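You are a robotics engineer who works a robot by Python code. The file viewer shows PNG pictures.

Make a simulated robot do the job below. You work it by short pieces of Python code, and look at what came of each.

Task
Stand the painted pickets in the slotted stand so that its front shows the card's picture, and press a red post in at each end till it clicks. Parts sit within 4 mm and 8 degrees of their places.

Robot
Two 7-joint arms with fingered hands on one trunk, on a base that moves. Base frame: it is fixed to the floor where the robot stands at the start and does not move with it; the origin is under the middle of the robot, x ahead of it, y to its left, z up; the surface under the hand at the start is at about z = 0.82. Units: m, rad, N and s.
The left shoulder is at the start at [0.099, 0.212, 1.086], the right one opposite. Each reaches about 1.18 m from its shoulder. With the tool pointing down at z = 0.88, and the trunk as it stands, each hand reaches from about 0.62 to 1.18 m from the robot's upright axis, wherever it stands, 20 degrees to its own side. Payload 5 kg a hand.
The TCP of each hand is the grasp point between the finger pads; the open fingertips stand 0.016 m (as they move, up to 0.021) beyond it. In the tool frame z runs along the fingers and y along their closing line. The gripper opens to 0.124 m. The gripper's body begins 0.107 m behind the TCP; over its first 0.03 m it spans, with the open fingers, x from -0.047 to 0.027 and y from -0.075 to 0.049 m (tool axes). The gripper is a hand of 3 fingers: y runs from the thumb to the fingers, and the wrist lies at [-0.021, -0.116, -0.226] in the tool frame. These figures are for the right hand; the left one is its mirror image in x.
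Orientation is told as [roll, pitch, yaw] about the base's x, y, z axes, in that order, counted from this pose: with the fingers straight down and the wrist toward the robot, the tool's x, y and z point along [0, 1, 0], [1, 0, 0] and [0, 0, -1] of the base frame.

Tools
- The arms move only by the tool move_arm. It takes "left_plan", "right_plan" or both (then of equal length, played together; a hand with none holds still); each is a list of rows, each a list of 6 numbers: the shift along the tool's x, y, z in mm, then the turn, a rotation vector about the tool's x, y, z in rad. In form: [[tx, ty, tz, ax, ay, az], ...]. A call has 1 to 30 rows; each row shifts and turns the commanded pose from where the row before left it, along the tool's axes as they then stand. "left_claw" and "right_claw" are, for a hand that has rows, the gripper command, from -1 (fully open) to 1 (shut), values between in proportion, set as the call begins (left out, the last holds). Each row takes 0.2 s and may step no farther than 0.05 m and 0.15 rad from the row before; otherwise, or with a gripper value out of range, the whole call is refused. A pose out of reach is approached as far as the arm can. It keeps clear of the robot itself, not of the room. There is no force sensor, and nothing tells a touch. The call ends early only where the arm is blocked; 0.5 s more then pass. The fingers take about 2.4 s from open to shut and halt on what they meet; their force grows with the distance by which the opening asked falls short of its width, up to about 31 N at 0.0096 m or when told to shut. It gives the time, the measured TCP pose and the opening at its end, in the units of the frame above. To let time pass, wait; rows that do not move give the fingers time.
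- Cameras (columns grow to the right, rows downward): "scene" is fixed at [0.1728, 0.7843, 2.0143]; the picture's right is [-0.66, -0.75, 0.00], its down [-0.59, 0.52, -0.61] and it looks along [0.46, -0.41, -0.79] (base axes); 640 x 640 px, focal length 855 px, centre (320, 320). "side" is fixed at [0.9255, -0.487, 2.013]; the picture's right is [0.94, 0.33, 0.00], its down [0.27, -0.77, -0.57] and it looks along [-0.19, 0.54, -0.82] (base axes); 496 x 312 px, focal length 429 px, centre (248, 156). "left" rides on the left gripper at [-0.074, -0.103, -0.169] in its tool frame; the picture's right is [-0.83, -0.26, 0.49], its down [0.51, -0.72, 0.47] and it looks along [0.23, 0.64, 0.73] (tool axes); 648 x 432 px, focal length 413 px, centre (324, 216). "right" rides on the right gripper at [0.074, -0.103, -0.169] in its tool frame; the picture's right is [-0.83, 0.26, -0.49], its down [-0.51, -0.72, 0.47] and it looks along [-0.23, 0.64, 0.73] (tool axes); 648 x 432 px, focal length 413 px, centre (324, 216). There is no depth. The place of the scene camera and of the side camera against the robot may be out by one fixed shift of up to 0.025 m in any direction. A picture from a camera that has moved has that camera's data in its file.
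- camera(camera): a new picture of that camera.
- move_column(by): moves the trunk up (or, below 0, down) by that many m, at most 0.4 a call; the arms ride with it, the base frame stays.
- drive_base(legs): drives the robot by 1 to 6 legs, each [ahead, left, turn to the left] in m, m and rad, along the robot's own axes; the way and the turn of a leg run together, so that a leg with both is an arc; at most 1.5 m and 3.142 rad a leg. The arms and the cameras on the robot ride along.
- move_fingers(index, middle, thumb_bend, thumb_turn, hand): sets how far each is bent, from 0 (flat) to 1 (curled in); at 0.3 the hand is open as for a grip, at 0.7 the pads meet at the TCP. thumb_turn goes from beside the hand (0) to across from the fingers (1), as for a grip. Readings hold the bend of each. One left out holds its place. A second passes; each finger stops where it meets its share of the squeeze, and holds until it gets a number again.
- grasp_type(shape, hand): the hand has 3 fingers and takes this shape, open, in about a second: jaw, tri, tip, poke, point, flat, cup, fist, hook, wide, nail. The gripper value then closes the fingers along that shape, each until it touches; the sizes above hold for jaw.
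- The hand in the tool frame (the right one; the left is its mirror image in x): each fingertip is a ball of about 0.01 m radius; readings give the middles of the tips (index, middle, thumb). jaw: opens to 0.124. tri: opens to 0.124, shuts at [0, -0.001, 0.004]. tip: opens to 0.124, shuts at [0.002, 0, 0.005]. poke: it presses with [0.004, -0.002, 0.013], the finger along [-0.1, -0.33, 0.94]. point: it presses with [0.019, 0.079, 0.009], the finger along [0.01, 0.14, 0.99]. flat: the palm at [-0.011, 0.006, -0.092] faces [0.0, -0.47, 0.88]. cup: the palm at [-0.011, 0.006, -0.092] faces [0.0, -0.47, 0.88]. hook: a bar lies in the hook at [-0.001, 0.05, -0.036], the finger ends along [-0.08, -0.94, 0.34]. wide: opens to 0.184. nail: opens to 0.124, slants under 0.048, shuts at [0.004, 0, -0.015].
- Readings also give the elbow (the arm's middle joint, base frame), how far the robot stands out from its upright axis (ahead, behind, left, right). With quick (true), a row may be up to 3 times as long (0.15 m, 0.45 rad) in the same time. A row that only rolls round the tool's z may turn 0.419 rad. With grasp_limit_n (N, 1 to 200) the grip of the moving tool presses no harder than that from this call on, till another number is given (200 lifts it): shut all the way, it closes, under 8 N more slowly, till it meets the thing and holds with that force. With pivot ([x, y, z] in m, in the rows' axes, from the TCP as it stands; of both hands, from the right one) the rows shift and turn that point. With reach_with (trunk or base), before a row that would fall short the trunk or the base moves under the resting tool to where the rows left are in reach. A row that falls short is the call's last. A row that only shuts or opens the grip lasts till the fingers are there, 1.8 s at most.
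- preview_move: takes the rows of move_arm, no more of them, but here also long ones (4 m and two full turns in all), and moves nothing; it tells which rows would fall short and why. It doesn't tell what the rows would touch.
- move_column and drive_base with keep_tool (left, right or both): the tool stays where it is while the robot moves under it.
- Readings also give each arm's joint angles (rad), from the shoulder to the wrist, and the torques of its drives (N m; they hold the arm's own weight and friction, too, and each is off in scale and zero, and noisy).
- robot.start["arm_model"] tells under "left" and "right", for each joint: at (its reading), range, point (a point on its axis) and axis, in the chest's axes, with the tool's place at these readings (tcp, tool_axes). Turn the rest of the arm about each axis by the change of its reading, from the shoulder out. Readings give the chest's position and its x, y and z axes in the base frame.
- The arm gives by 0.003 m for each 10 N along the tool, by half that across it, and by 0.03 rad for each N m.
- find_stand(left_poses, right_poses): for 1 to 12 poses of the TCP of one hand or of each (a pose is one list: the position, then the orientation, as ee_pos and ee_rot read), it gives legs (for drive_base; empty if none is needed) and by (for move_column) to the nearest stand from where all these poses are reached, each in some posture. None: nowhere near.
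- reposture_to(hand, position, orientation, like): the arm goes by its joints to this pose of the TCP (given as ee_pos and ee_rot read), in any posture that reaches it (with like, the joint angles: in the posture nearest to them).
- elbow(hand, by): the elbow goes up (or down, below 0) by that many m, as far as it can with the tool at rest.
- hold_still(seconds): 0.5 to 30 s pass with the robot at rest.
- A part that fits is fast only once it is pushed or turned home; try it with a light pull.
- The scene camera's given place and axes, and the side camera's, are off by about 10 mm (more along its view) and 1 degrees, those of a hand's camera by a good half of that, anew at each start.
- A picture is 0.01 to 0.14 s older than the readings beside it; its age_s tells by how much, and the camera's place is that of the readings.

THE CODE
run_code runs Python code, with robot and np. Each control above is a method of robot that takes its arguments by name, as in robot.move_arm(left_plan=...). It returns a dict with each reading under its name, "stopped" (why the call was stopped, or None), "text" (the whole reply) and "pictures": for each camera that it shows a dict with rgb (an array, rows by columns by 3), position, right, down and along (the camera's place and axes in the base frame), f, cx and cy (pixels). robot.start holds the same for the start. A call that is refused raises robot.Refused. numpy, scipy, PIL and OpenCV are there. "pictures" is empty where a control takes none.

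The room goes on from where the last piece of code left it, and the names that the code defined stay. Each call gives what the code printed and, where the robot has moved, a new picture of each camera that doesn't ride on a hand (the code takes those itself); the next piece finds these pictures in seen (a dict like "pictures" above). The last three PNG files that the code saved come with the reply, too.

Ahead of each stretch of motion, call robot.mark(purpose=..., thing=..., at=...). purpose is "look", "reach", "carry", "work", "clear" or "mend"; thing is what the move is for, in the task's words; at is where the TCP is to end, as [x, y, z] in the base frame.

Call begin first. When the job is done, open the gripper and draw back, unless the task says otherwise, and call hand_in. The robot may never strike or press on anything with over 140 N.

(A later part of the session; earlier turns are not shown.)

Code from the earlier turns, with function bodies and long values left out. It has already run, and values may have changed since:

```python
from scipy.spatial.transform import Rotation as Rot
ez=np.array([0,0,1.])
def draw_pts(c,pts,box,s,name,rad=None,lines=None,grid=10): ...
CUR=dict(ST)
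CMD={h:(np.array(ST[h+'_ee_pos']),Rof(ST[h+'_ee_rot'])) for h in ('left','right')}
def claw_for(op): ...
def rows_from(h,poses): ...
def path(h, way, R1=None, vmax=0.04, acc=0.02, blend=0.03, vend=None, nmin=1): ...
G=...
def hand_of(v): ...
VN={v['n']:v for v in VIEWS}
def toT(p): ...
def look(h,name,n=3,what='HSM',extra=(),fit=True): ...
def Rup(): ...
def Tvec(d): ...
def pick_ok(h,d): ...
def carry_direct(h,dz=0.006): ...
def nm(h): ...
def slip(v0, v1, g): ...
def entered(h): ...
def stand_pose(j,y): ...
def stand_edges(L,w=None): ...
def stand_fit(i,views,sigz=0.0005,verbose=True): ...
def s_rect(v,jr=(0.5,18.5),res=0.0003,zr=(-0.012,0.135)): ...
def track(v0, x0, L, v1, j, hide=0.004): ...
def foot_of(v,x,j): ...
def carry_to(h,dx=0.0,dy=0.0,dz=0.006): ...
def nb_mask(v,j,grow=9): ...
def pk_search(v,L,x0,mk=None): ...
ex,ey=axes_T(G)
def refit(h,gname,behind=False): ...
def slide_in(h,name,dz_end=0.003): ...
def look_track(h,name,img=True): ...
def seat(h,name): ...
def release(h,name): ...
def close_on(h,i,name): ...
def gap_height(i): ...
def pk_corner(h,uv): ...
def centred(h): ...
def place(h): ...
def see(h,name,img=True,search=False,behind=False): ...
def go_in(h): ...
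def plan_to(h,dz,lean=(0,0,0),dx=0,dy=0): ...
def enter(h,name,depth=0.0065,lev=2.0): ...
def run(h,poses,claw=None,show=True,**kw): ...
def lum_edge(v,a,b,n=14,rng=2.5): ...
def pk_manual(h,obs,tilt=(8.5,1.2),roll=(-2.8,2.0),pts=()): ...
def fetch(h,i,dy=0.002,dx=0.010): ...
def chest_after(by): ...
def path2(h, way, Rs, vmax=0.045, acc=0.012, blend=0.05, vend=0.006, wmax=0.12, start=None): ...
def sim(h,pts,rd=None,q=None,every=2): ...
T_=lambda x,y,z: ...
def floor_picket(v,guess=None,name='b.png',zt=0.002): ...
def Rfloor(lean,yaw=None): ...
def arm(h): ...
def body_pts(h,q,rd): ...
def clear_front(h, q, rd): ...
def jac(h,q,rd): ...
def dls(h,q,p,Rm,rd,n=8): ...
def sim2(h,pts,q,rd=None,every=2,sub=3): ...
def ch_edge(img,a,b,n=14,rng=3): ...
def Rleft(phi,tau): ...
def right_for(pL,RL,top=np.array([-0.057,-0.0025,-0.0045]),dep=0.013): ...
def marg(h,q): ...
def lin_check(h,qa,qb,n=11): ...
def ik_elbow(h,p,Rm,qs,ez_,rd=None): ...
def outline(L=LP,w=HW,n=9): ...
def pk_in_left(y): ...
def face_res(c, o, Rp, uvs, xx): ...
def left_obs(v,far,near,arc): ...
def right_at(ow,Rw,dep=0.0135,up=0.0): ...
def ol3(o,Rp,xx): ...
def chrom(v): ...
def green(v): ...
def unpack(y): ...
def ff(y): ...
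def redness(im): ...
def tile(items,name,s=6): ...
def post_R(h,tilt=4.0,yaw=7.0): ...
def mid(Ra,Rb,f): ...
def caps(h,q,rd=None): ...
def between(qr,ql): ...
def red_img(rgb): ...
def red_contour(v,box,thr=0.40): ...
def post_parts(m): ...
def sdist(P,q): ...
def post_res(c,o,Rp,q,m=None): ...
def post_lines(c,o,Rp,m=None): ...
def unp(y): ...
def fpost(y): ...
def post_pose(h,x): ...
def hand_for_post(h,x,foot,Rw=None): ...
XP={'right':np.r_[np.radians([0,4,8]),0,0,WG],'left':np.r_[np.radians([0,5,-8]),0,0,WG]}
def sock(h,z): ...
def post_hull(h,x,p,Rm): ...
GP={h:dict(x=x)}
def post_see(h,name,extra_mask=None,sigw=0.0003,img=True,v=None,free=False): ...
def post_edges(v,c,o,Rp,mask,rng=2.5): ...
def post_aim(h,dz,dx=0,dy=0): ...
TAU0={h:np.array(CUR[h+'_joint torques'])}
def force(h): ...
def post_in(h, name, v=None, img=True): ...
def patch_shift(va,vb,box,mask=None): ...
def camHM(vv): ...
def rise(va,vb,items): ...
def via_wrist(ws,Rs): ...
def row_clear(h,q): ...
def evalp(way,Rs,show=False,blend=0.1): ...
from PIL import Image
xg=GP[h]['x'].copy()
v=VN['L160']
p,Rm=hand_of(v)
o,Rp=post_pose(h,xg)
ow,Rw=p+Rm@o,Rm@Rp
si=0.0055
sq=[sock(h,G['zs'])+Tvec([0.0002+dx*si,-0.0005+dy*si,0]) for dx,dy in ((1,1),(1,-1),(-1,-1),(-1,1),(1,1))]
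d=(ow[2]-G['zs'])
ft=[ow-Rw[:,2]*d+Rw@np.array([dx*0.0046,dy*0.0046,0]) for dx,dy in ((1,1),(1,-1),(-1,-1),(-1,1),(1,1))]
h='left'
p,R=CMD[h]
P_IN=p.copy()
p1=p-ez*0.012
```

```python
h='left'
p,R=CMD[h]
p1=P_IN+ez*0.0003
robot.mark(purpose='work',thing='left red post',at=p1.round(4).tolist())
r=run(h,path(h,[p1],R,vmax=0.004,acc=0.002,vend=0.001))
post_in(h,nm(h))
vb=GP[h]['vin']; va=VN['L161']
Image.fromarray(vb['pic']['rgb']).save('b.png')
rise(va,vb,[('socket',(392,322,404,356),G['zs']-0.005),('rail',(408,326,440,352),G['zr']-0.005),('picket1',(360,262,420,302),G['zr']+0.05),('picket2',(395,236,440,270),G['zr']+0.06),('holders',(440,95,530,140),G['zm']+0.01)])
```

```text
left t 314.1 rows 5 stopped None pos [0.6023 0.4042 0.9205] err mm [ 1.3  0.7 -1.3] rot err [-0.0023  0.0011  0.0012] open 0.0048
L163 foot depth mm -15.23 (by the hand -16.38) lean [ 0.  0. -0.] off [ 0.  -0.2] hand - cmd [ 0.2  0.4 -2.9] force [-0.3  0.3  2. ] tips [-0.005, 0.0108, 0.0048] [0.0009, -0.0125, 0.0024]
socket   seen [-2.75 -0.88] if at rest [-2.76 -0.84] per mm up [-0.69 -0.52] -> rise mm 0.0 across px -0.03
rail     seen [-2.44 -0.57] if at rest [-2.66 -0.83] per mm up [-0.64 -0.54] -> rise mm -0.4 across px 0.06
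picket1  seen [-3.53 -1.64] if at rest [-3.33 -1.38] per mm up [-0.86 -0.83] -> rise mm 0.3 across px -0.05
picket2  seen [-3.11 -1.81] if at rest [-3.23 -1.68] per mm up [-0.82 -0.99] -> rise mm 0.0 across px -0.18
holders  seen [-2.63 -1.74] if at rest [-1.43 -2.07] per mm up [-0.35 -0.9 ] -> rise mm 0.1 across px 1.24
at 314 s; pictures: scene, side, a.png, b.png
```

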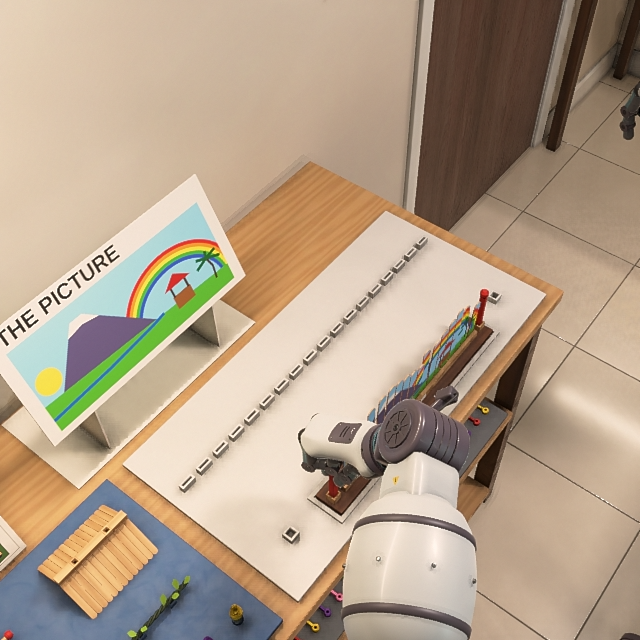

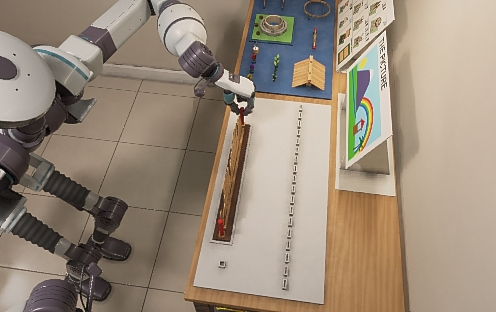

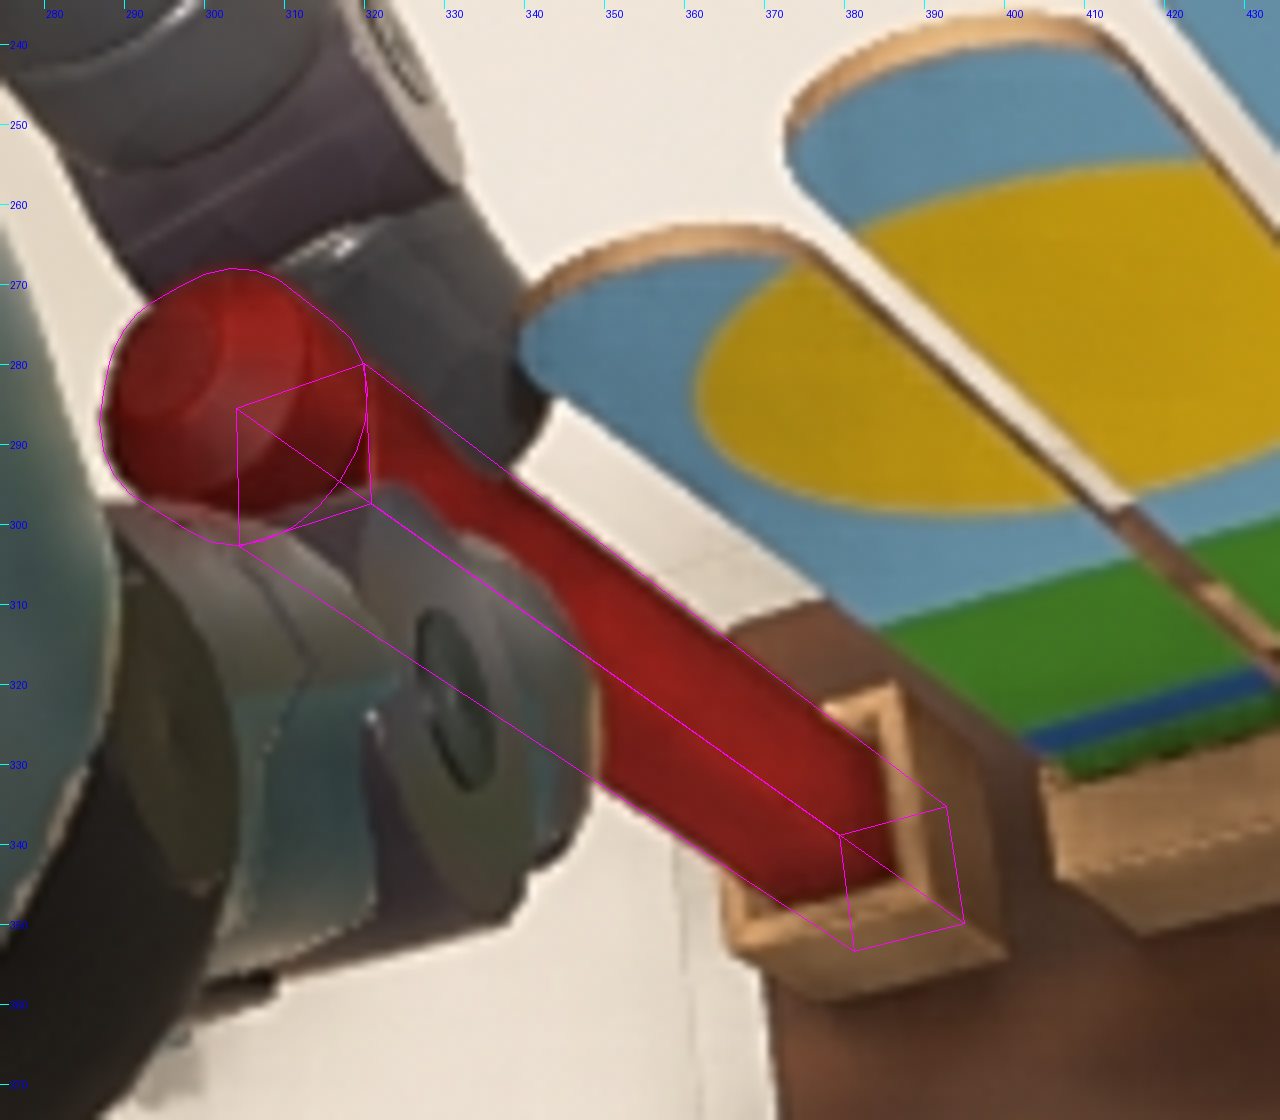

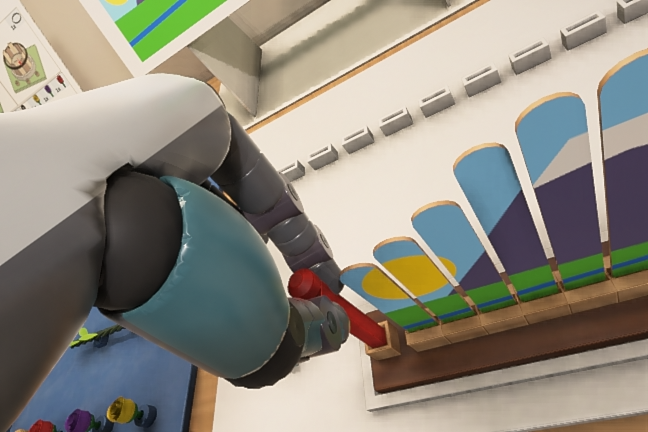

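```python
va=VN['L161']; vp=VN['L162']; vb=VN['L163']
box=(345,300,465,420)
W=Image.new('RGB',(1440,480))
for i,v in enumerate([va,vp,vb]):
    W.paste(Image.fromarray(v['pic']['rgb']).crop(box).resize((480,480),Image.BICUBIC),(480*i,0))
W.save('a.png')
items=[('socket',(392,322,404,356),G['zs']-0.005),('rail',(408,326,440,352),G['zr']-0.005),('basecorner',(368,378,392,398),G['zb']-0.004),('traycorner',(358,400,385,418),G['zm']+0.002),('hold a',(305,140,375,172),G['zm']+0.01),('hold b',(380,88,460,135),G['zm']+0.01),('hold c',(460,40,560,100),G['zm']+0.01),('blue',(100,385,200,428),G['zm'])]
rise(va,vb,items)
print()
rise(va,vp,items)
```

```text
socket   seen [-2.75 -0.88] if at rest [-2.76 -0.84] per mm up [-0.69 -0.52] -> rise mm 0.0 across px -0.03
rail     seen [-2.44 -0.57] if at rest [-2.66 -0.83] per mm up [-0.64 -0.54] -> rise mm -0.4 across px 0.06
basecorner seen [-2.72 -0.39] if at rest [-2.84 -0.53] per mm up [-0.72 -0.37] -> rise mm -0.2 across px 0.07
traycorner seen [-4.29 -0.47] if at rest [-2.92 -0.41] per mm up [-0.74 -0.32] -> rise mm 1.6 across px 0.48
hold a   seen [-1.96 -1.69] if at rest [-1.95 -1.68] per mm up [-0.55 -0.67] -> rise mm 0.0 across px -0.01
hold b   seen [-1.68 -1.98] if at rest [-1.61 -1.97] per mm up [-0.43 -0.8 ] -> rise mm 0.0 across px 0.06
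hold c   seen [-1.44 -2.28] if at rest [-1.16 -2.33] per mm up [-0.28 -0.97] -> rise mm 0.0 across px 0.28
blue     seen [-3.29 -0.8 ] if at rest [-3.12 -0.65] per mm up [-0.95 -0.23] -> rise mm 0.2 across px -0.11

socket   seen [-3.09  0.02] if at rest [-3.49 -0.25] per mm up [-0.7  -0.54] -> rise mm -0.5 across px -0.04
rail     seen [-3.31 -0.  ] if at rest [-3.3  -0.23] per mm up [-0.65 -0.56] -> rise mm -0.2 across px 0.17
basecorner seen [-3.71  0.54] if at rest [-3.79  0.46] per mm up [-0.72 -0.39] -> rise mm -0.1 across px 0.03
traycorner seen [-4.91  0.82] if at rest [-4.01  0.72] per mm up [-0.75 -0.33] -> rise mm 1.0 across px 0.45
hold a   seen [-2.  0.] if at rest [-1.64 -0.49] per mm up [-0.54 -0.67] -> rise mm -0.2 across px 0.59
hold b   seen [-1.06 -0.61] if at rest [-1.21 -0.53] per mm up [-0.43 -0.81] -> rise mm -0.0 across px -0.17
hold c   seen [-0.56 -0.73] if at rest [-0.77 -0.62] per mm up [-0.28 -0.97] -> rise mm 0.0 across px -0.22
blue     seen [-4.93  0.01] if at rest [-4.76  0.2 ] per mm up [-0.95 -0.24] -> rise mm 0.2 across px -0.15
at 314 s; pictures: a.png
```

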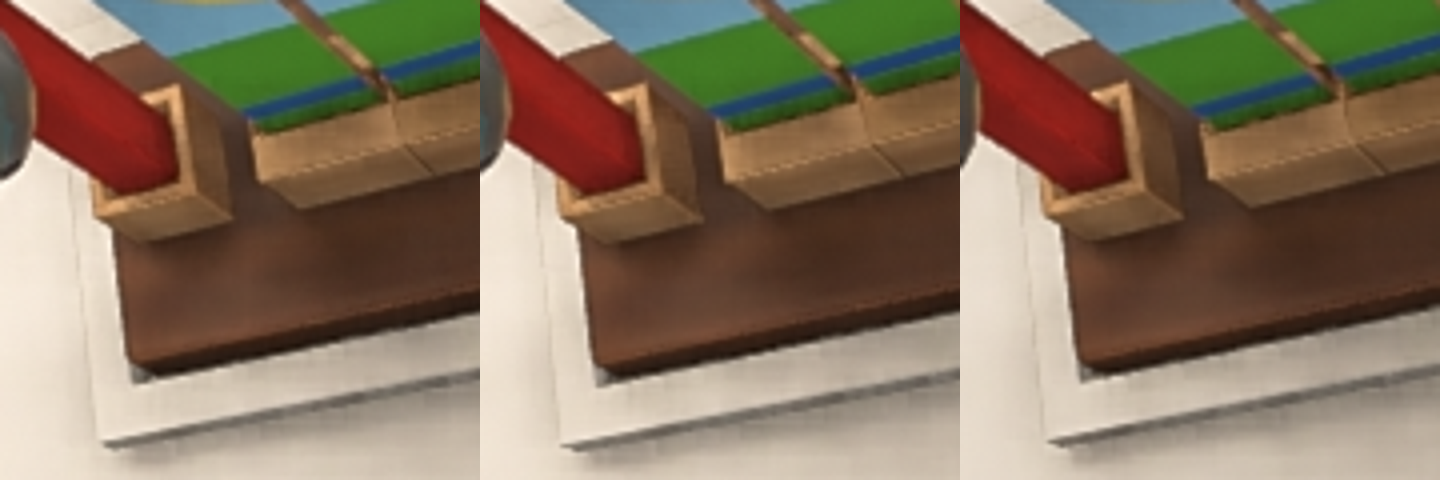

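```python
h='left'
p,R=CMD[h]
p1=p+ez*0.0025
robot.mark(purpose='work',thing='left red post',at=p1.round(4).tolist())
r=run(h,path(h,[p1],R,vmax=0.0015,acc=0.0015,vend=0.001))
post_in(h,nm(h))
vb=GP[h]['vin']
rise(va,vb,items)
W=Image.new('RGB',(1440,480))
for i,v in enumerate([va,VN['L163'],vb]):
    W.paste(Image.fromarray(v['pic']['rgb']).crop(box).resize((480,480),Image.BICUBIC),(480*i,0))
W.save('b.png')
```

```text
left t 314.7 rows 2 stopped None pos [0.6006 0.4036 0.9237] err mm [-0.4  0.1 -0.6] rot err [-0.0015 -0.0008  0.0012] open 0.0047
L164 foot depth mm -12.00 (by the hand -13.24) lean [ 1.  -0.7 -0. ] off [-0.2 -0.2] hand - cmd [-1.  -0.7 -2.3] force [-0.1  1.2  1.9] tips [-0.005, 0.0108, 0.0048] [0.0009, -0.0125, 0.0024]
socket   seen [-2.97 -0.86] if at rest [-0.84  0.57] per mm up [-0.68 -0.52] -> rise mm 3.0 across px 0.15
rail     seen [-2.64 -0.24] if at rest [-0.95  0.6 ] per mm up [-0.63 -0.54] -> rise mm 2.2 across px 0.46
basecorner seen [-2.57  0.81] if at rest [-0.76  0.41] per mm up [-0.71 -0.37] -> rise mm 1.8 across px 1.18
traycorner seen [-0.12  0.47] if at rest [-0.74  0.36] per mm up [-0.73 -0.31] -> rise mm -0.8 across px -0.14
hold a   seen [-0.87  0.79] if at rest [-0.36  0.61] per mm up [-0.54 -0.66] -> rise mm 0.2 across px 0.51
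hold b   seen [-0.76  0.83] if at rest [-0.53  0.71] per mm up [-0.43 -0.79] -> rise mm 0.0 across px 0.26
hold c   seen [-0.85  0.88] if at rest [-0.72  0.83] per mm up [-0.28 -0.95] -> rise mm -0.0 across px 0.14
blue     seen [-0.34  0.22] if at rest [0.03 0.15] per mm up [-0.94 -0.23] -> rise mm 0.4 across px 0.15
at 315 s; pictures: scene, side, a.png, b.png
```

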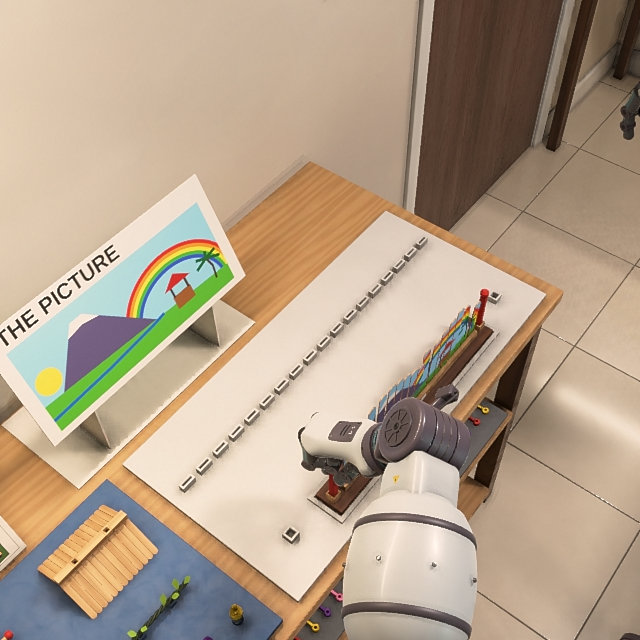

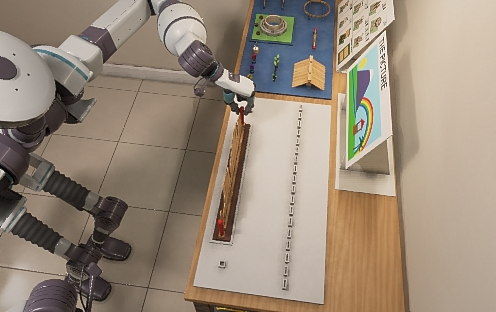

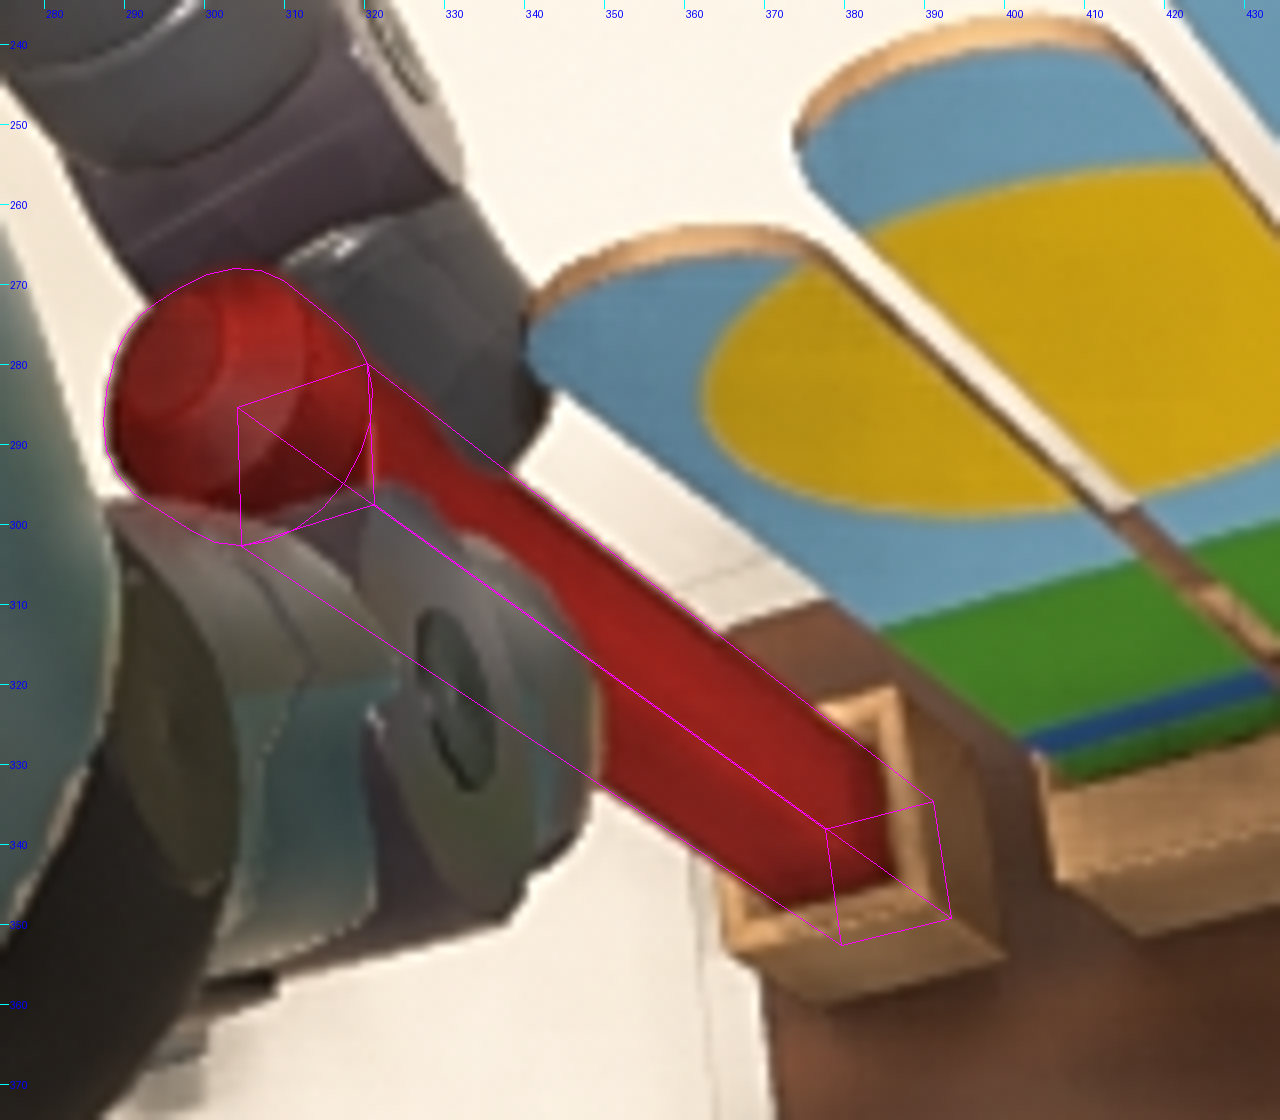

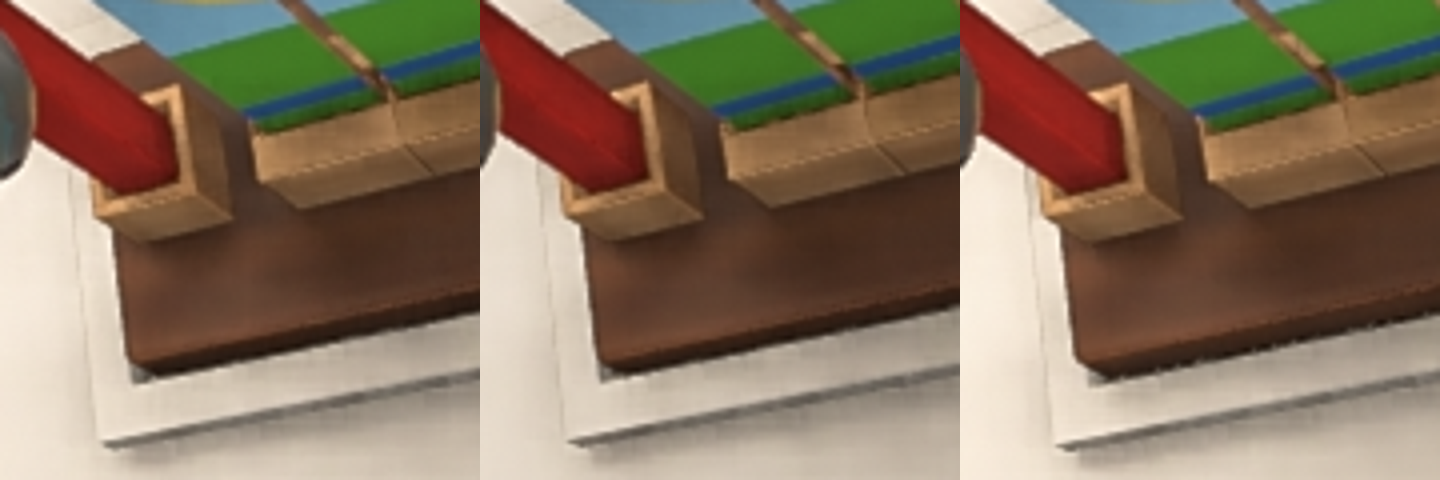

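```python
h='left'
p,R=CMD[h]
p1=p-ez*0.0055+ex*0.0004+ey*0.0003
robot.mark(purpose='work',thing='left red post',at=p1.round(4).tolist())
r=run(h,path(h,[p1],R,vmax=0.002,acc=0.002,vend=0.0015))
post_in(h,nm(h))
vb=GP[h]['vin']
rise(va,vb,items)
W=Image.new('RGB',(1440,480))
for i,v in enumerate([va,VN['L164'],vb]):
    W.paste(Image.fromarray(v['pic']['rgb']).crop(box).resize((480,480),Image.BICUBIC),(480*i,0))
W.save('b.png')
```

```text
left t 315.9 rows 4 stopped None pos [0.6007 0.4034 0.9191] err mm [-0.6 -0.5  0.3] rot err [-0.0015 -0.0008  0.0012] open 0.0051
L165 foot depth mm -15.64 (by the hand -16.69) lean [0.  0.1 0. ] off [-0.  -0.1] hand - cmd [-0.2  0.3 -0.2] force [-0.9 -0.3 -1.3] tips [-0.005, 0.0108, 0.0048] [0.0009, -0.0125, 0.0024]
socket   seen [-2.07 -0.01] if at rest [-2.09 -1.15] per mm up [-0.69 -0.53] -> rise mm -0.8 across px 0.90
rail     seen [-2.35 -0.33] if at rest [-1.96 -1.16] per mm up [-0.64 -0.55] -> rise mm -0.3 across px 0.88
basecorner seen [-2.38 -0.23] if at rest [-2.2  -0.78] per mm up [-0.72 -0.38] -> rise mm -0.1 across px 0.57
traycorner seen [-1.98 -0.46] if at rest [-2.29 -0.64] per mm up [-0.74 -0.32] -> rise mm -0.4 across px 0.04
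hold a   seen [-1.24 -1.7 ] if at rest [-1.28 -1.74] per mm up [-0.55 -0.67] -> rise mm -0.1 across px -0.01
hold b   seen [-1. -2.] if at rest [-0.92 -2.06] per mm up [-0.43 -0.81] -> rise mm -0.0 across px 0.10
hold c   seen [-0.16 -2.62] if at rest [-0.41 -2.47] per mm up [-0.28 -0.97] -> rise mm 0.1 across px -0.28
blue     seen [-2.74 -0.42] if at rest [-2.52 -0.84] per mm up [-0.95 -0.23] -> rise mm 0.1 across px 0.47
at 316 s; pictures: scene, side, a.png, b.png
```

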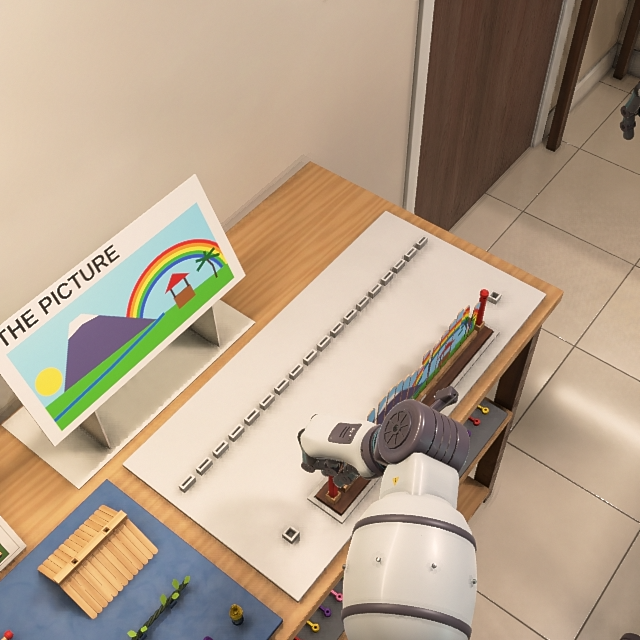

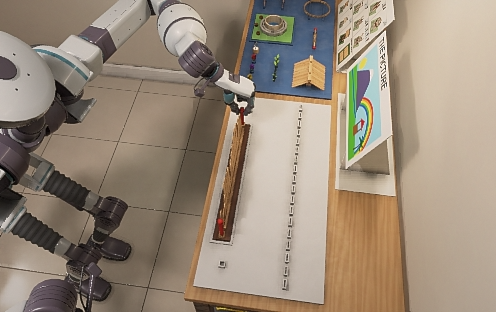

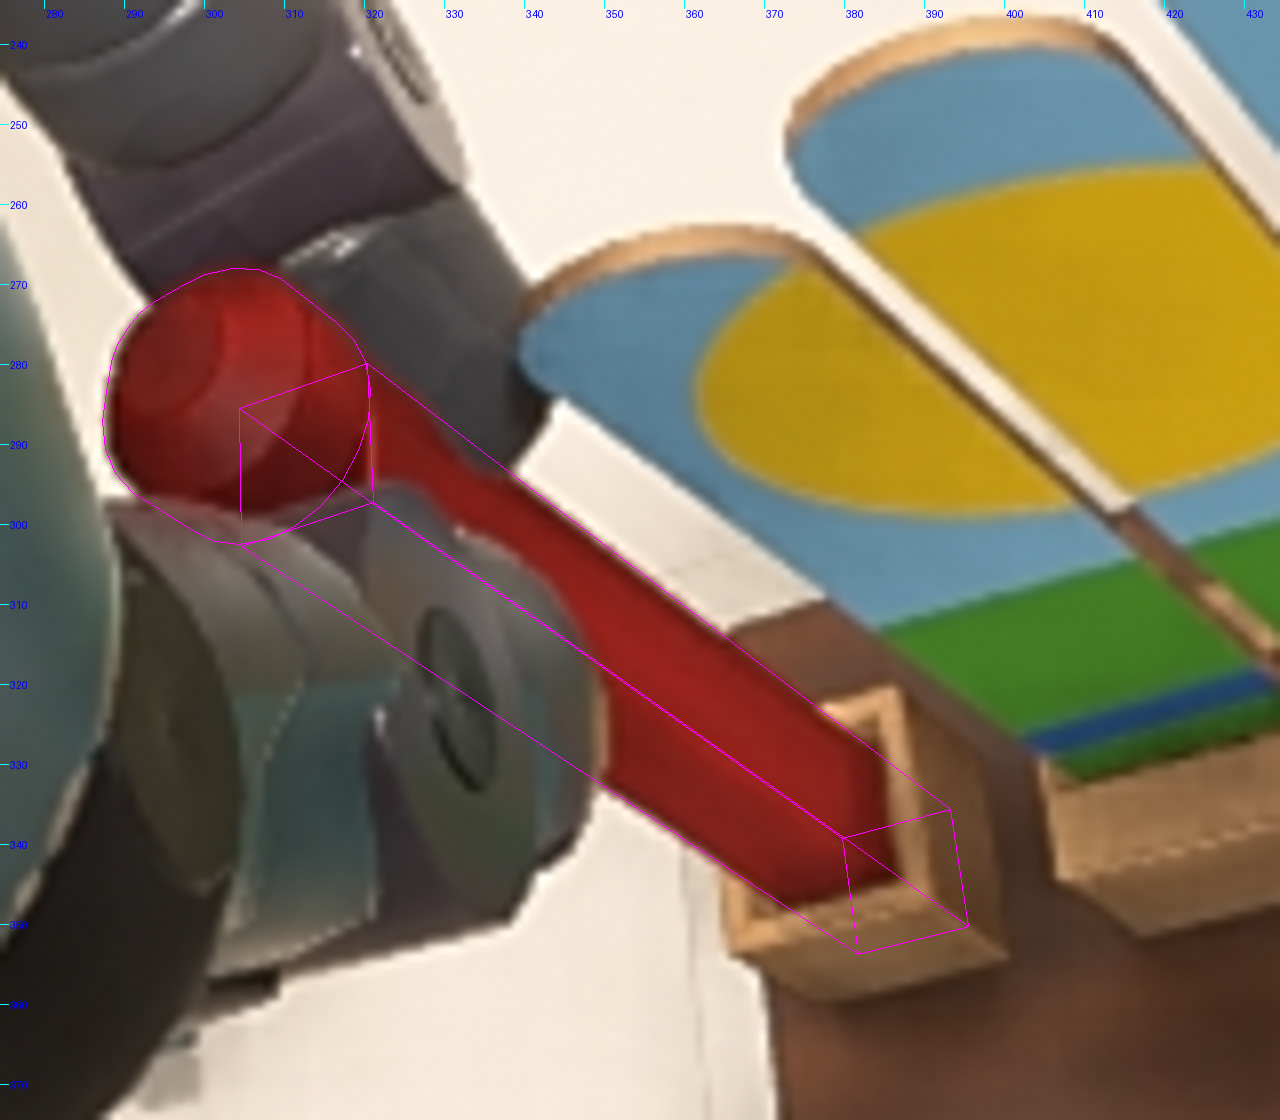

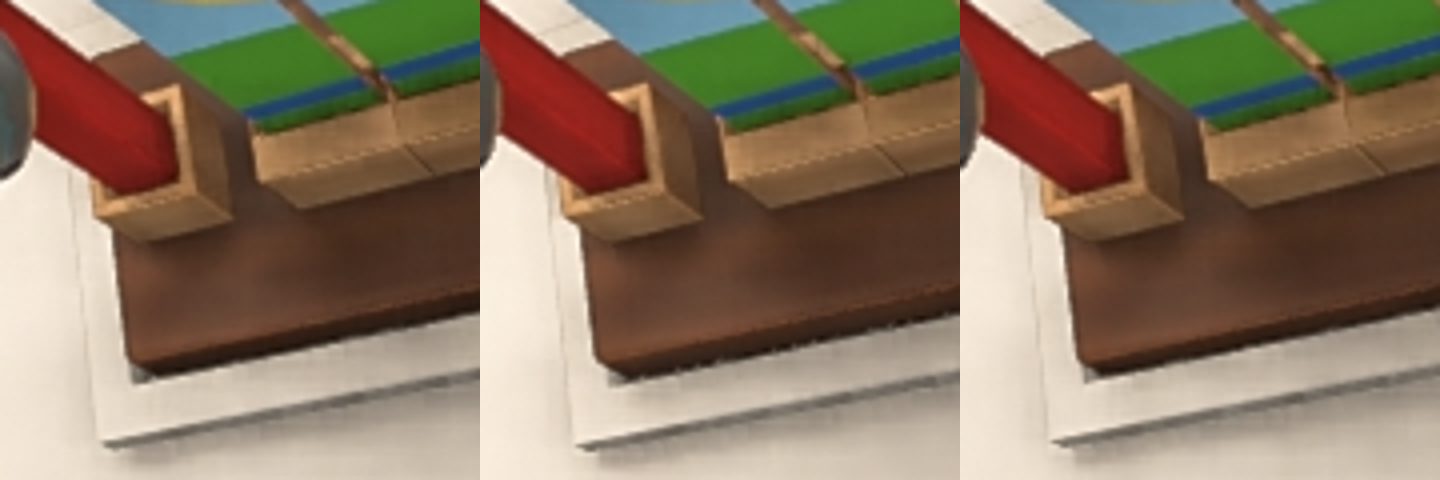

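```python
h='left'
p,R=CMD[h]
pe=T_(-0.225,0.30,1.06)
pts=path(h,[p+ez*0.075,pe],R,vmax=0.035,acc=0.009,blend=[0.035],vend=0.008)
for a,_ in pts: print((toT(a)*1000).round(0))
print(robot.preview_move(left_plan=rows_from(h,pts))['text'][:400])
print(CUR['left_joint angles'],CUR['left_elbow'])
try: print(sim2(h,pts,np.array(CUR['left_joint angles'])))
except Exception as e: print('ERR',e)
```

```text
[-195.  209.  927.]
[-195.  209.  943.]
[-195.  209.  967.]
[-198.  219.  996.]
[-205.  240. 1017.]
[-213.  265. 1034.]
[-219.  283. 1047.]
[-223.  294. 1056.]
[-225.  300. 1060.]
every row is in reach
left fingertips at the last pose, as now bent (base frame): [[0.567, 0.488, 1.056], [0.543, 0.496, 1.131], [0.544, 0.484, 1.056]]
[1.969, 1.504, -1.183, 2.379, 0.993, -1.471, 1.255] [0.1625, 0.6862, 1.0798]
   0 elbow [-0.57   0.566  1.084] [ 1.98  1.5  -1.17  2.38  1.01 -1.48  1.25] ('tcp', np.float64(-0.03))
   2 elbow [-0.563  0.564  1.088] [ 2.04  1.49 -1.12  2.36  1.08 -1.55  1.21] ('tcp', np.float64(-0.03))
   4 elbow [-0.587  0.572  1.097] [ 2.1   1.54 -1.06  2.33  1.19 -1.58  1.11] ('tcp', np.float64(-0.003))
   6 elbow [-0.627  0.581  1.103] [ 2.14  1.62 -1.03  2.29  1.27 -1.57  1.  ] ('tcp', np.float64(0.031))
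   8 elbow [-0.641  0.584  1.104] [ 2.15  1.65 -1.01  2.28  1.3  -1.57  0.96] ('tcp', np.float64(0.044))
[ 2.1526  1.6493 -1.0122  2.2766  1.3015 -1.571   0.9551]
at 316 s; pictures: scene, side
```

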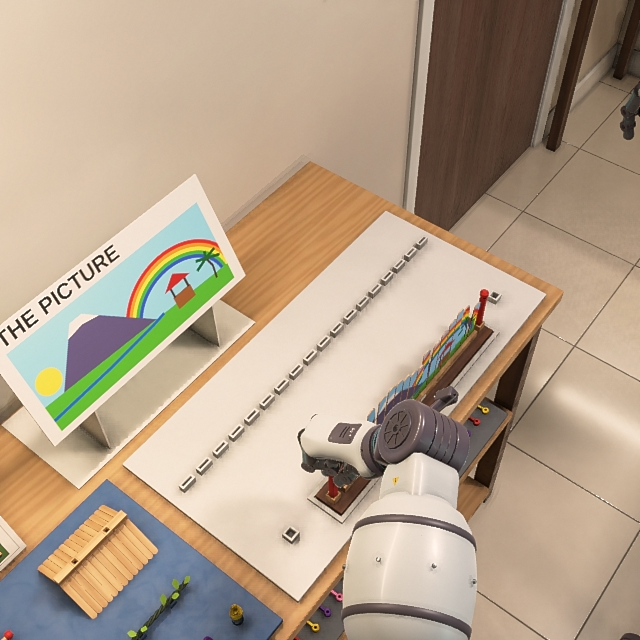

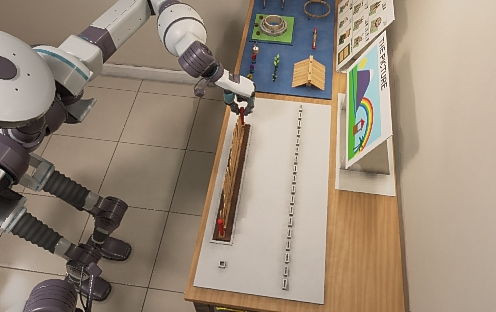

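```python
h='left'
p,R=CMD[h]
pe=T_(-0.20,0.33,1.05)
robot.mark(purpose='clear',thing='left red post',at=pe.round(4).tolist())
r=run(h,[(p,R)],claw=claw_for(0.028))
print(CUR['left_fingertips'])
assert CUR['left_opening']>0.022
pts=path(h,[p+ez*0.075,pe],R,vmax=0.035,acc=0.009,blend=[0.035],vend=0.008)
# ease the wrist on the way, once the fingers are over the post's cap
Rt=Rot.from_rotvec(-ey*np.radians(8)).as_matrix()
n=len(pts); out=[]
for k,(a,b) in enumerate(pts):
    f=np.clip((k-2)/(n-3),0,1); out.append((a,Rot.from_rotvec(-ey*np.radians(8)*f).as_matrix()@b))
sim2(h,out,np.array(CUR['left_joint angles']))
r=run(h,out)
print(CUR['left_joint angles'],CUR['left_elbow'])
vF=look(h,nm(h))
Image.fromarray(vF['pic']['rgb']).resize((1296,864),Image.BICUBIC).save('a.png')
```

```text
left t 317.4 rows 1 stopped None pos [0.6011 0.4043 0.917 ] err mm [-0.2  0.4 -1.8] rot err [-0.0004  0.0018  0.0014] open 0.0289
[[-0.002, 0.0243, 0.005], [0.0135, -0.0054, -0.0585], [0.0004, -0.0257, 0.0023]]
   0 elbow [-0.57   0.566  1.084] [ 1.98  1.5  -1.17  2.38  1.01 -1.48  1.25] ('tcp', np.float64(-0.03))
   2 elbow [-0.562  0.564  1.088] [ 2.04  1.48 -1.12  2.36  1.09 -1.55  1.2 ] ('tcp', np.float64(-0.03))
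   4 elbow [-0.606  0.577  1.099] [ 2.09  1.58 -1.07  2.33  1.15 -1.51  1.09] ('tcp', np.float64(-0.005))
   6 elbow [-0.658  0.587  1.105] [ 2.11  1.69 -1.06  2.29  1.19 -1.42  0.98] ('tcp', np.float64(0.02))
   8 elbow [-0.685  0.589  1.107] [ 2.12  1.74 -1.07  2.28  1.19 -1.35  0.95] ('tcp', np.float64(0.03))
left t 319.7 rows 9 stopped None pos [0.5742 0.5221 1.049 ] err mm [ 0.2  0.3 -1. ] rot err [-0.0018  0.0032 -0.0025] open 0.029
[2.093, 1.742, -1.038, 2.278, 1.196, -1.356, 0.944] [0.0503, 0.6868, 1.1059]
L166 n 347 mad 0.16 e [ 0.6 -0.9  0.3 -0.5 -1.1 -0.7]
at 320 s; pictures: scene, side, a.png
```

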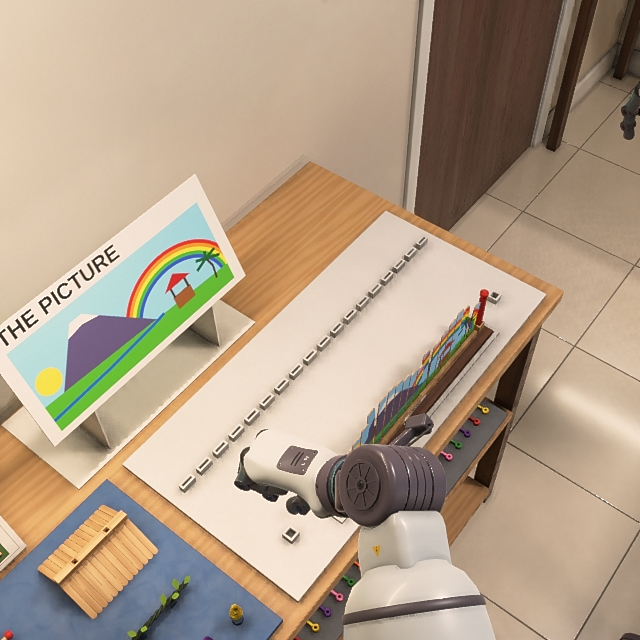

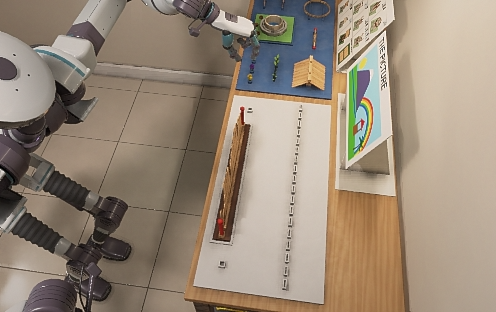

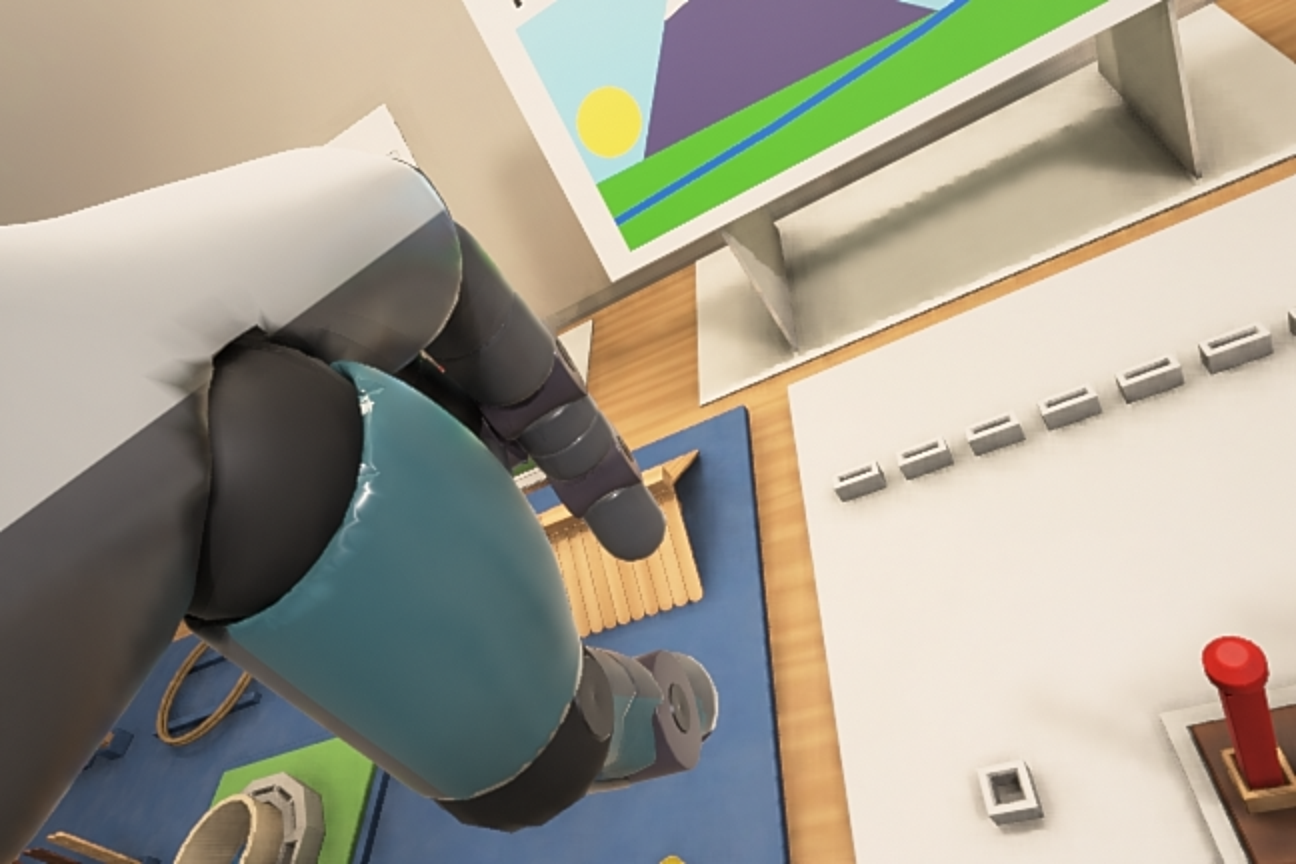

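```python
def avg(c,n=6):
    return np.mean([robot.camera(camera=c)['pictures'][c]['rgb'].astype(np.float32) for _ in range(n)],0).astype(np.uint8)
sc=avg('scene'); sd=avg('side'); rt=avg('right',2)
W=Image.new('RGB',(1400,1000))
W.paste(Image.fromarray(sc[270:470,340:520]).resize((900,1000),Image.BICUBIC),(0,0))
W.paste(Image.fromarray(sd[95:255,195:275]).resize((500,1000),Image.BICUBIC),(900,0))
W.save('a.png')
Image.fromarray(rt).save('b.png')
a=s_rect(VN['L165'],jr=(0.3,8.5)); 
print(a.shape)
Image.fromarray(a).save('c.png')
# left post against the model, seated 15.5 mm deep
v=vF; o=sock('left',G['zs']-0.0155)
print(CUR['left_opening'],CUR['right_opening'],CUR['right_ee_pos'],CUR['left_ee_pos'])
```

```text
(491, 574, 3)
0.029 0.0287 [0.6797, -0.3892, 1.0419] [0.5742, 0.5221, 1.049]
at 320 s; pictures: a.png, b.png, c.png
```

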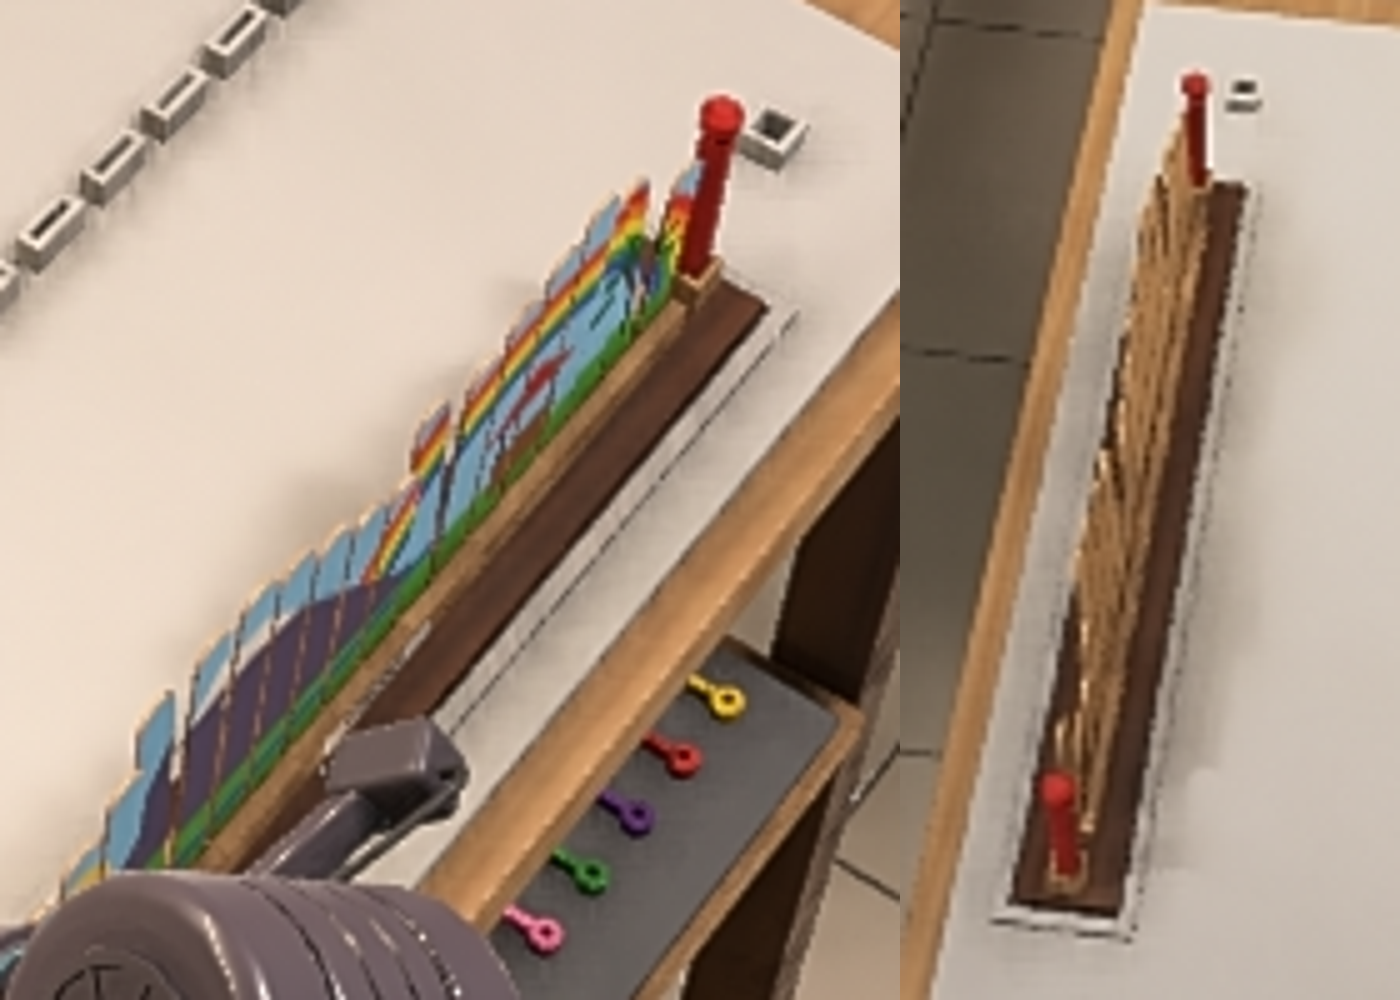

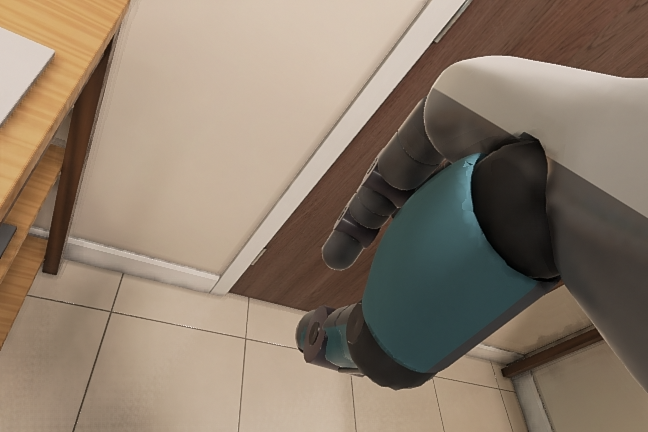

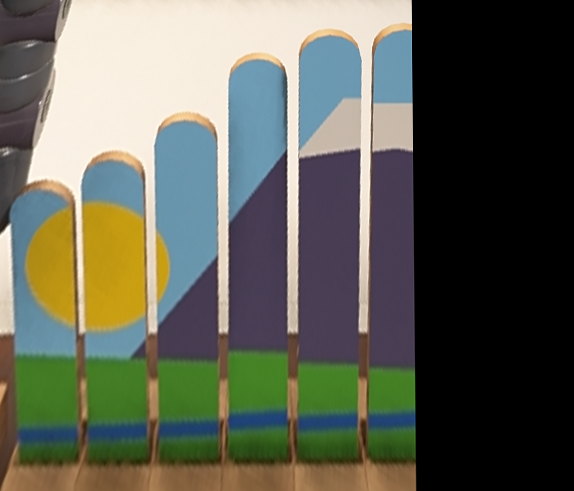

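Request:
hand_in()

```text
Handed in.
```

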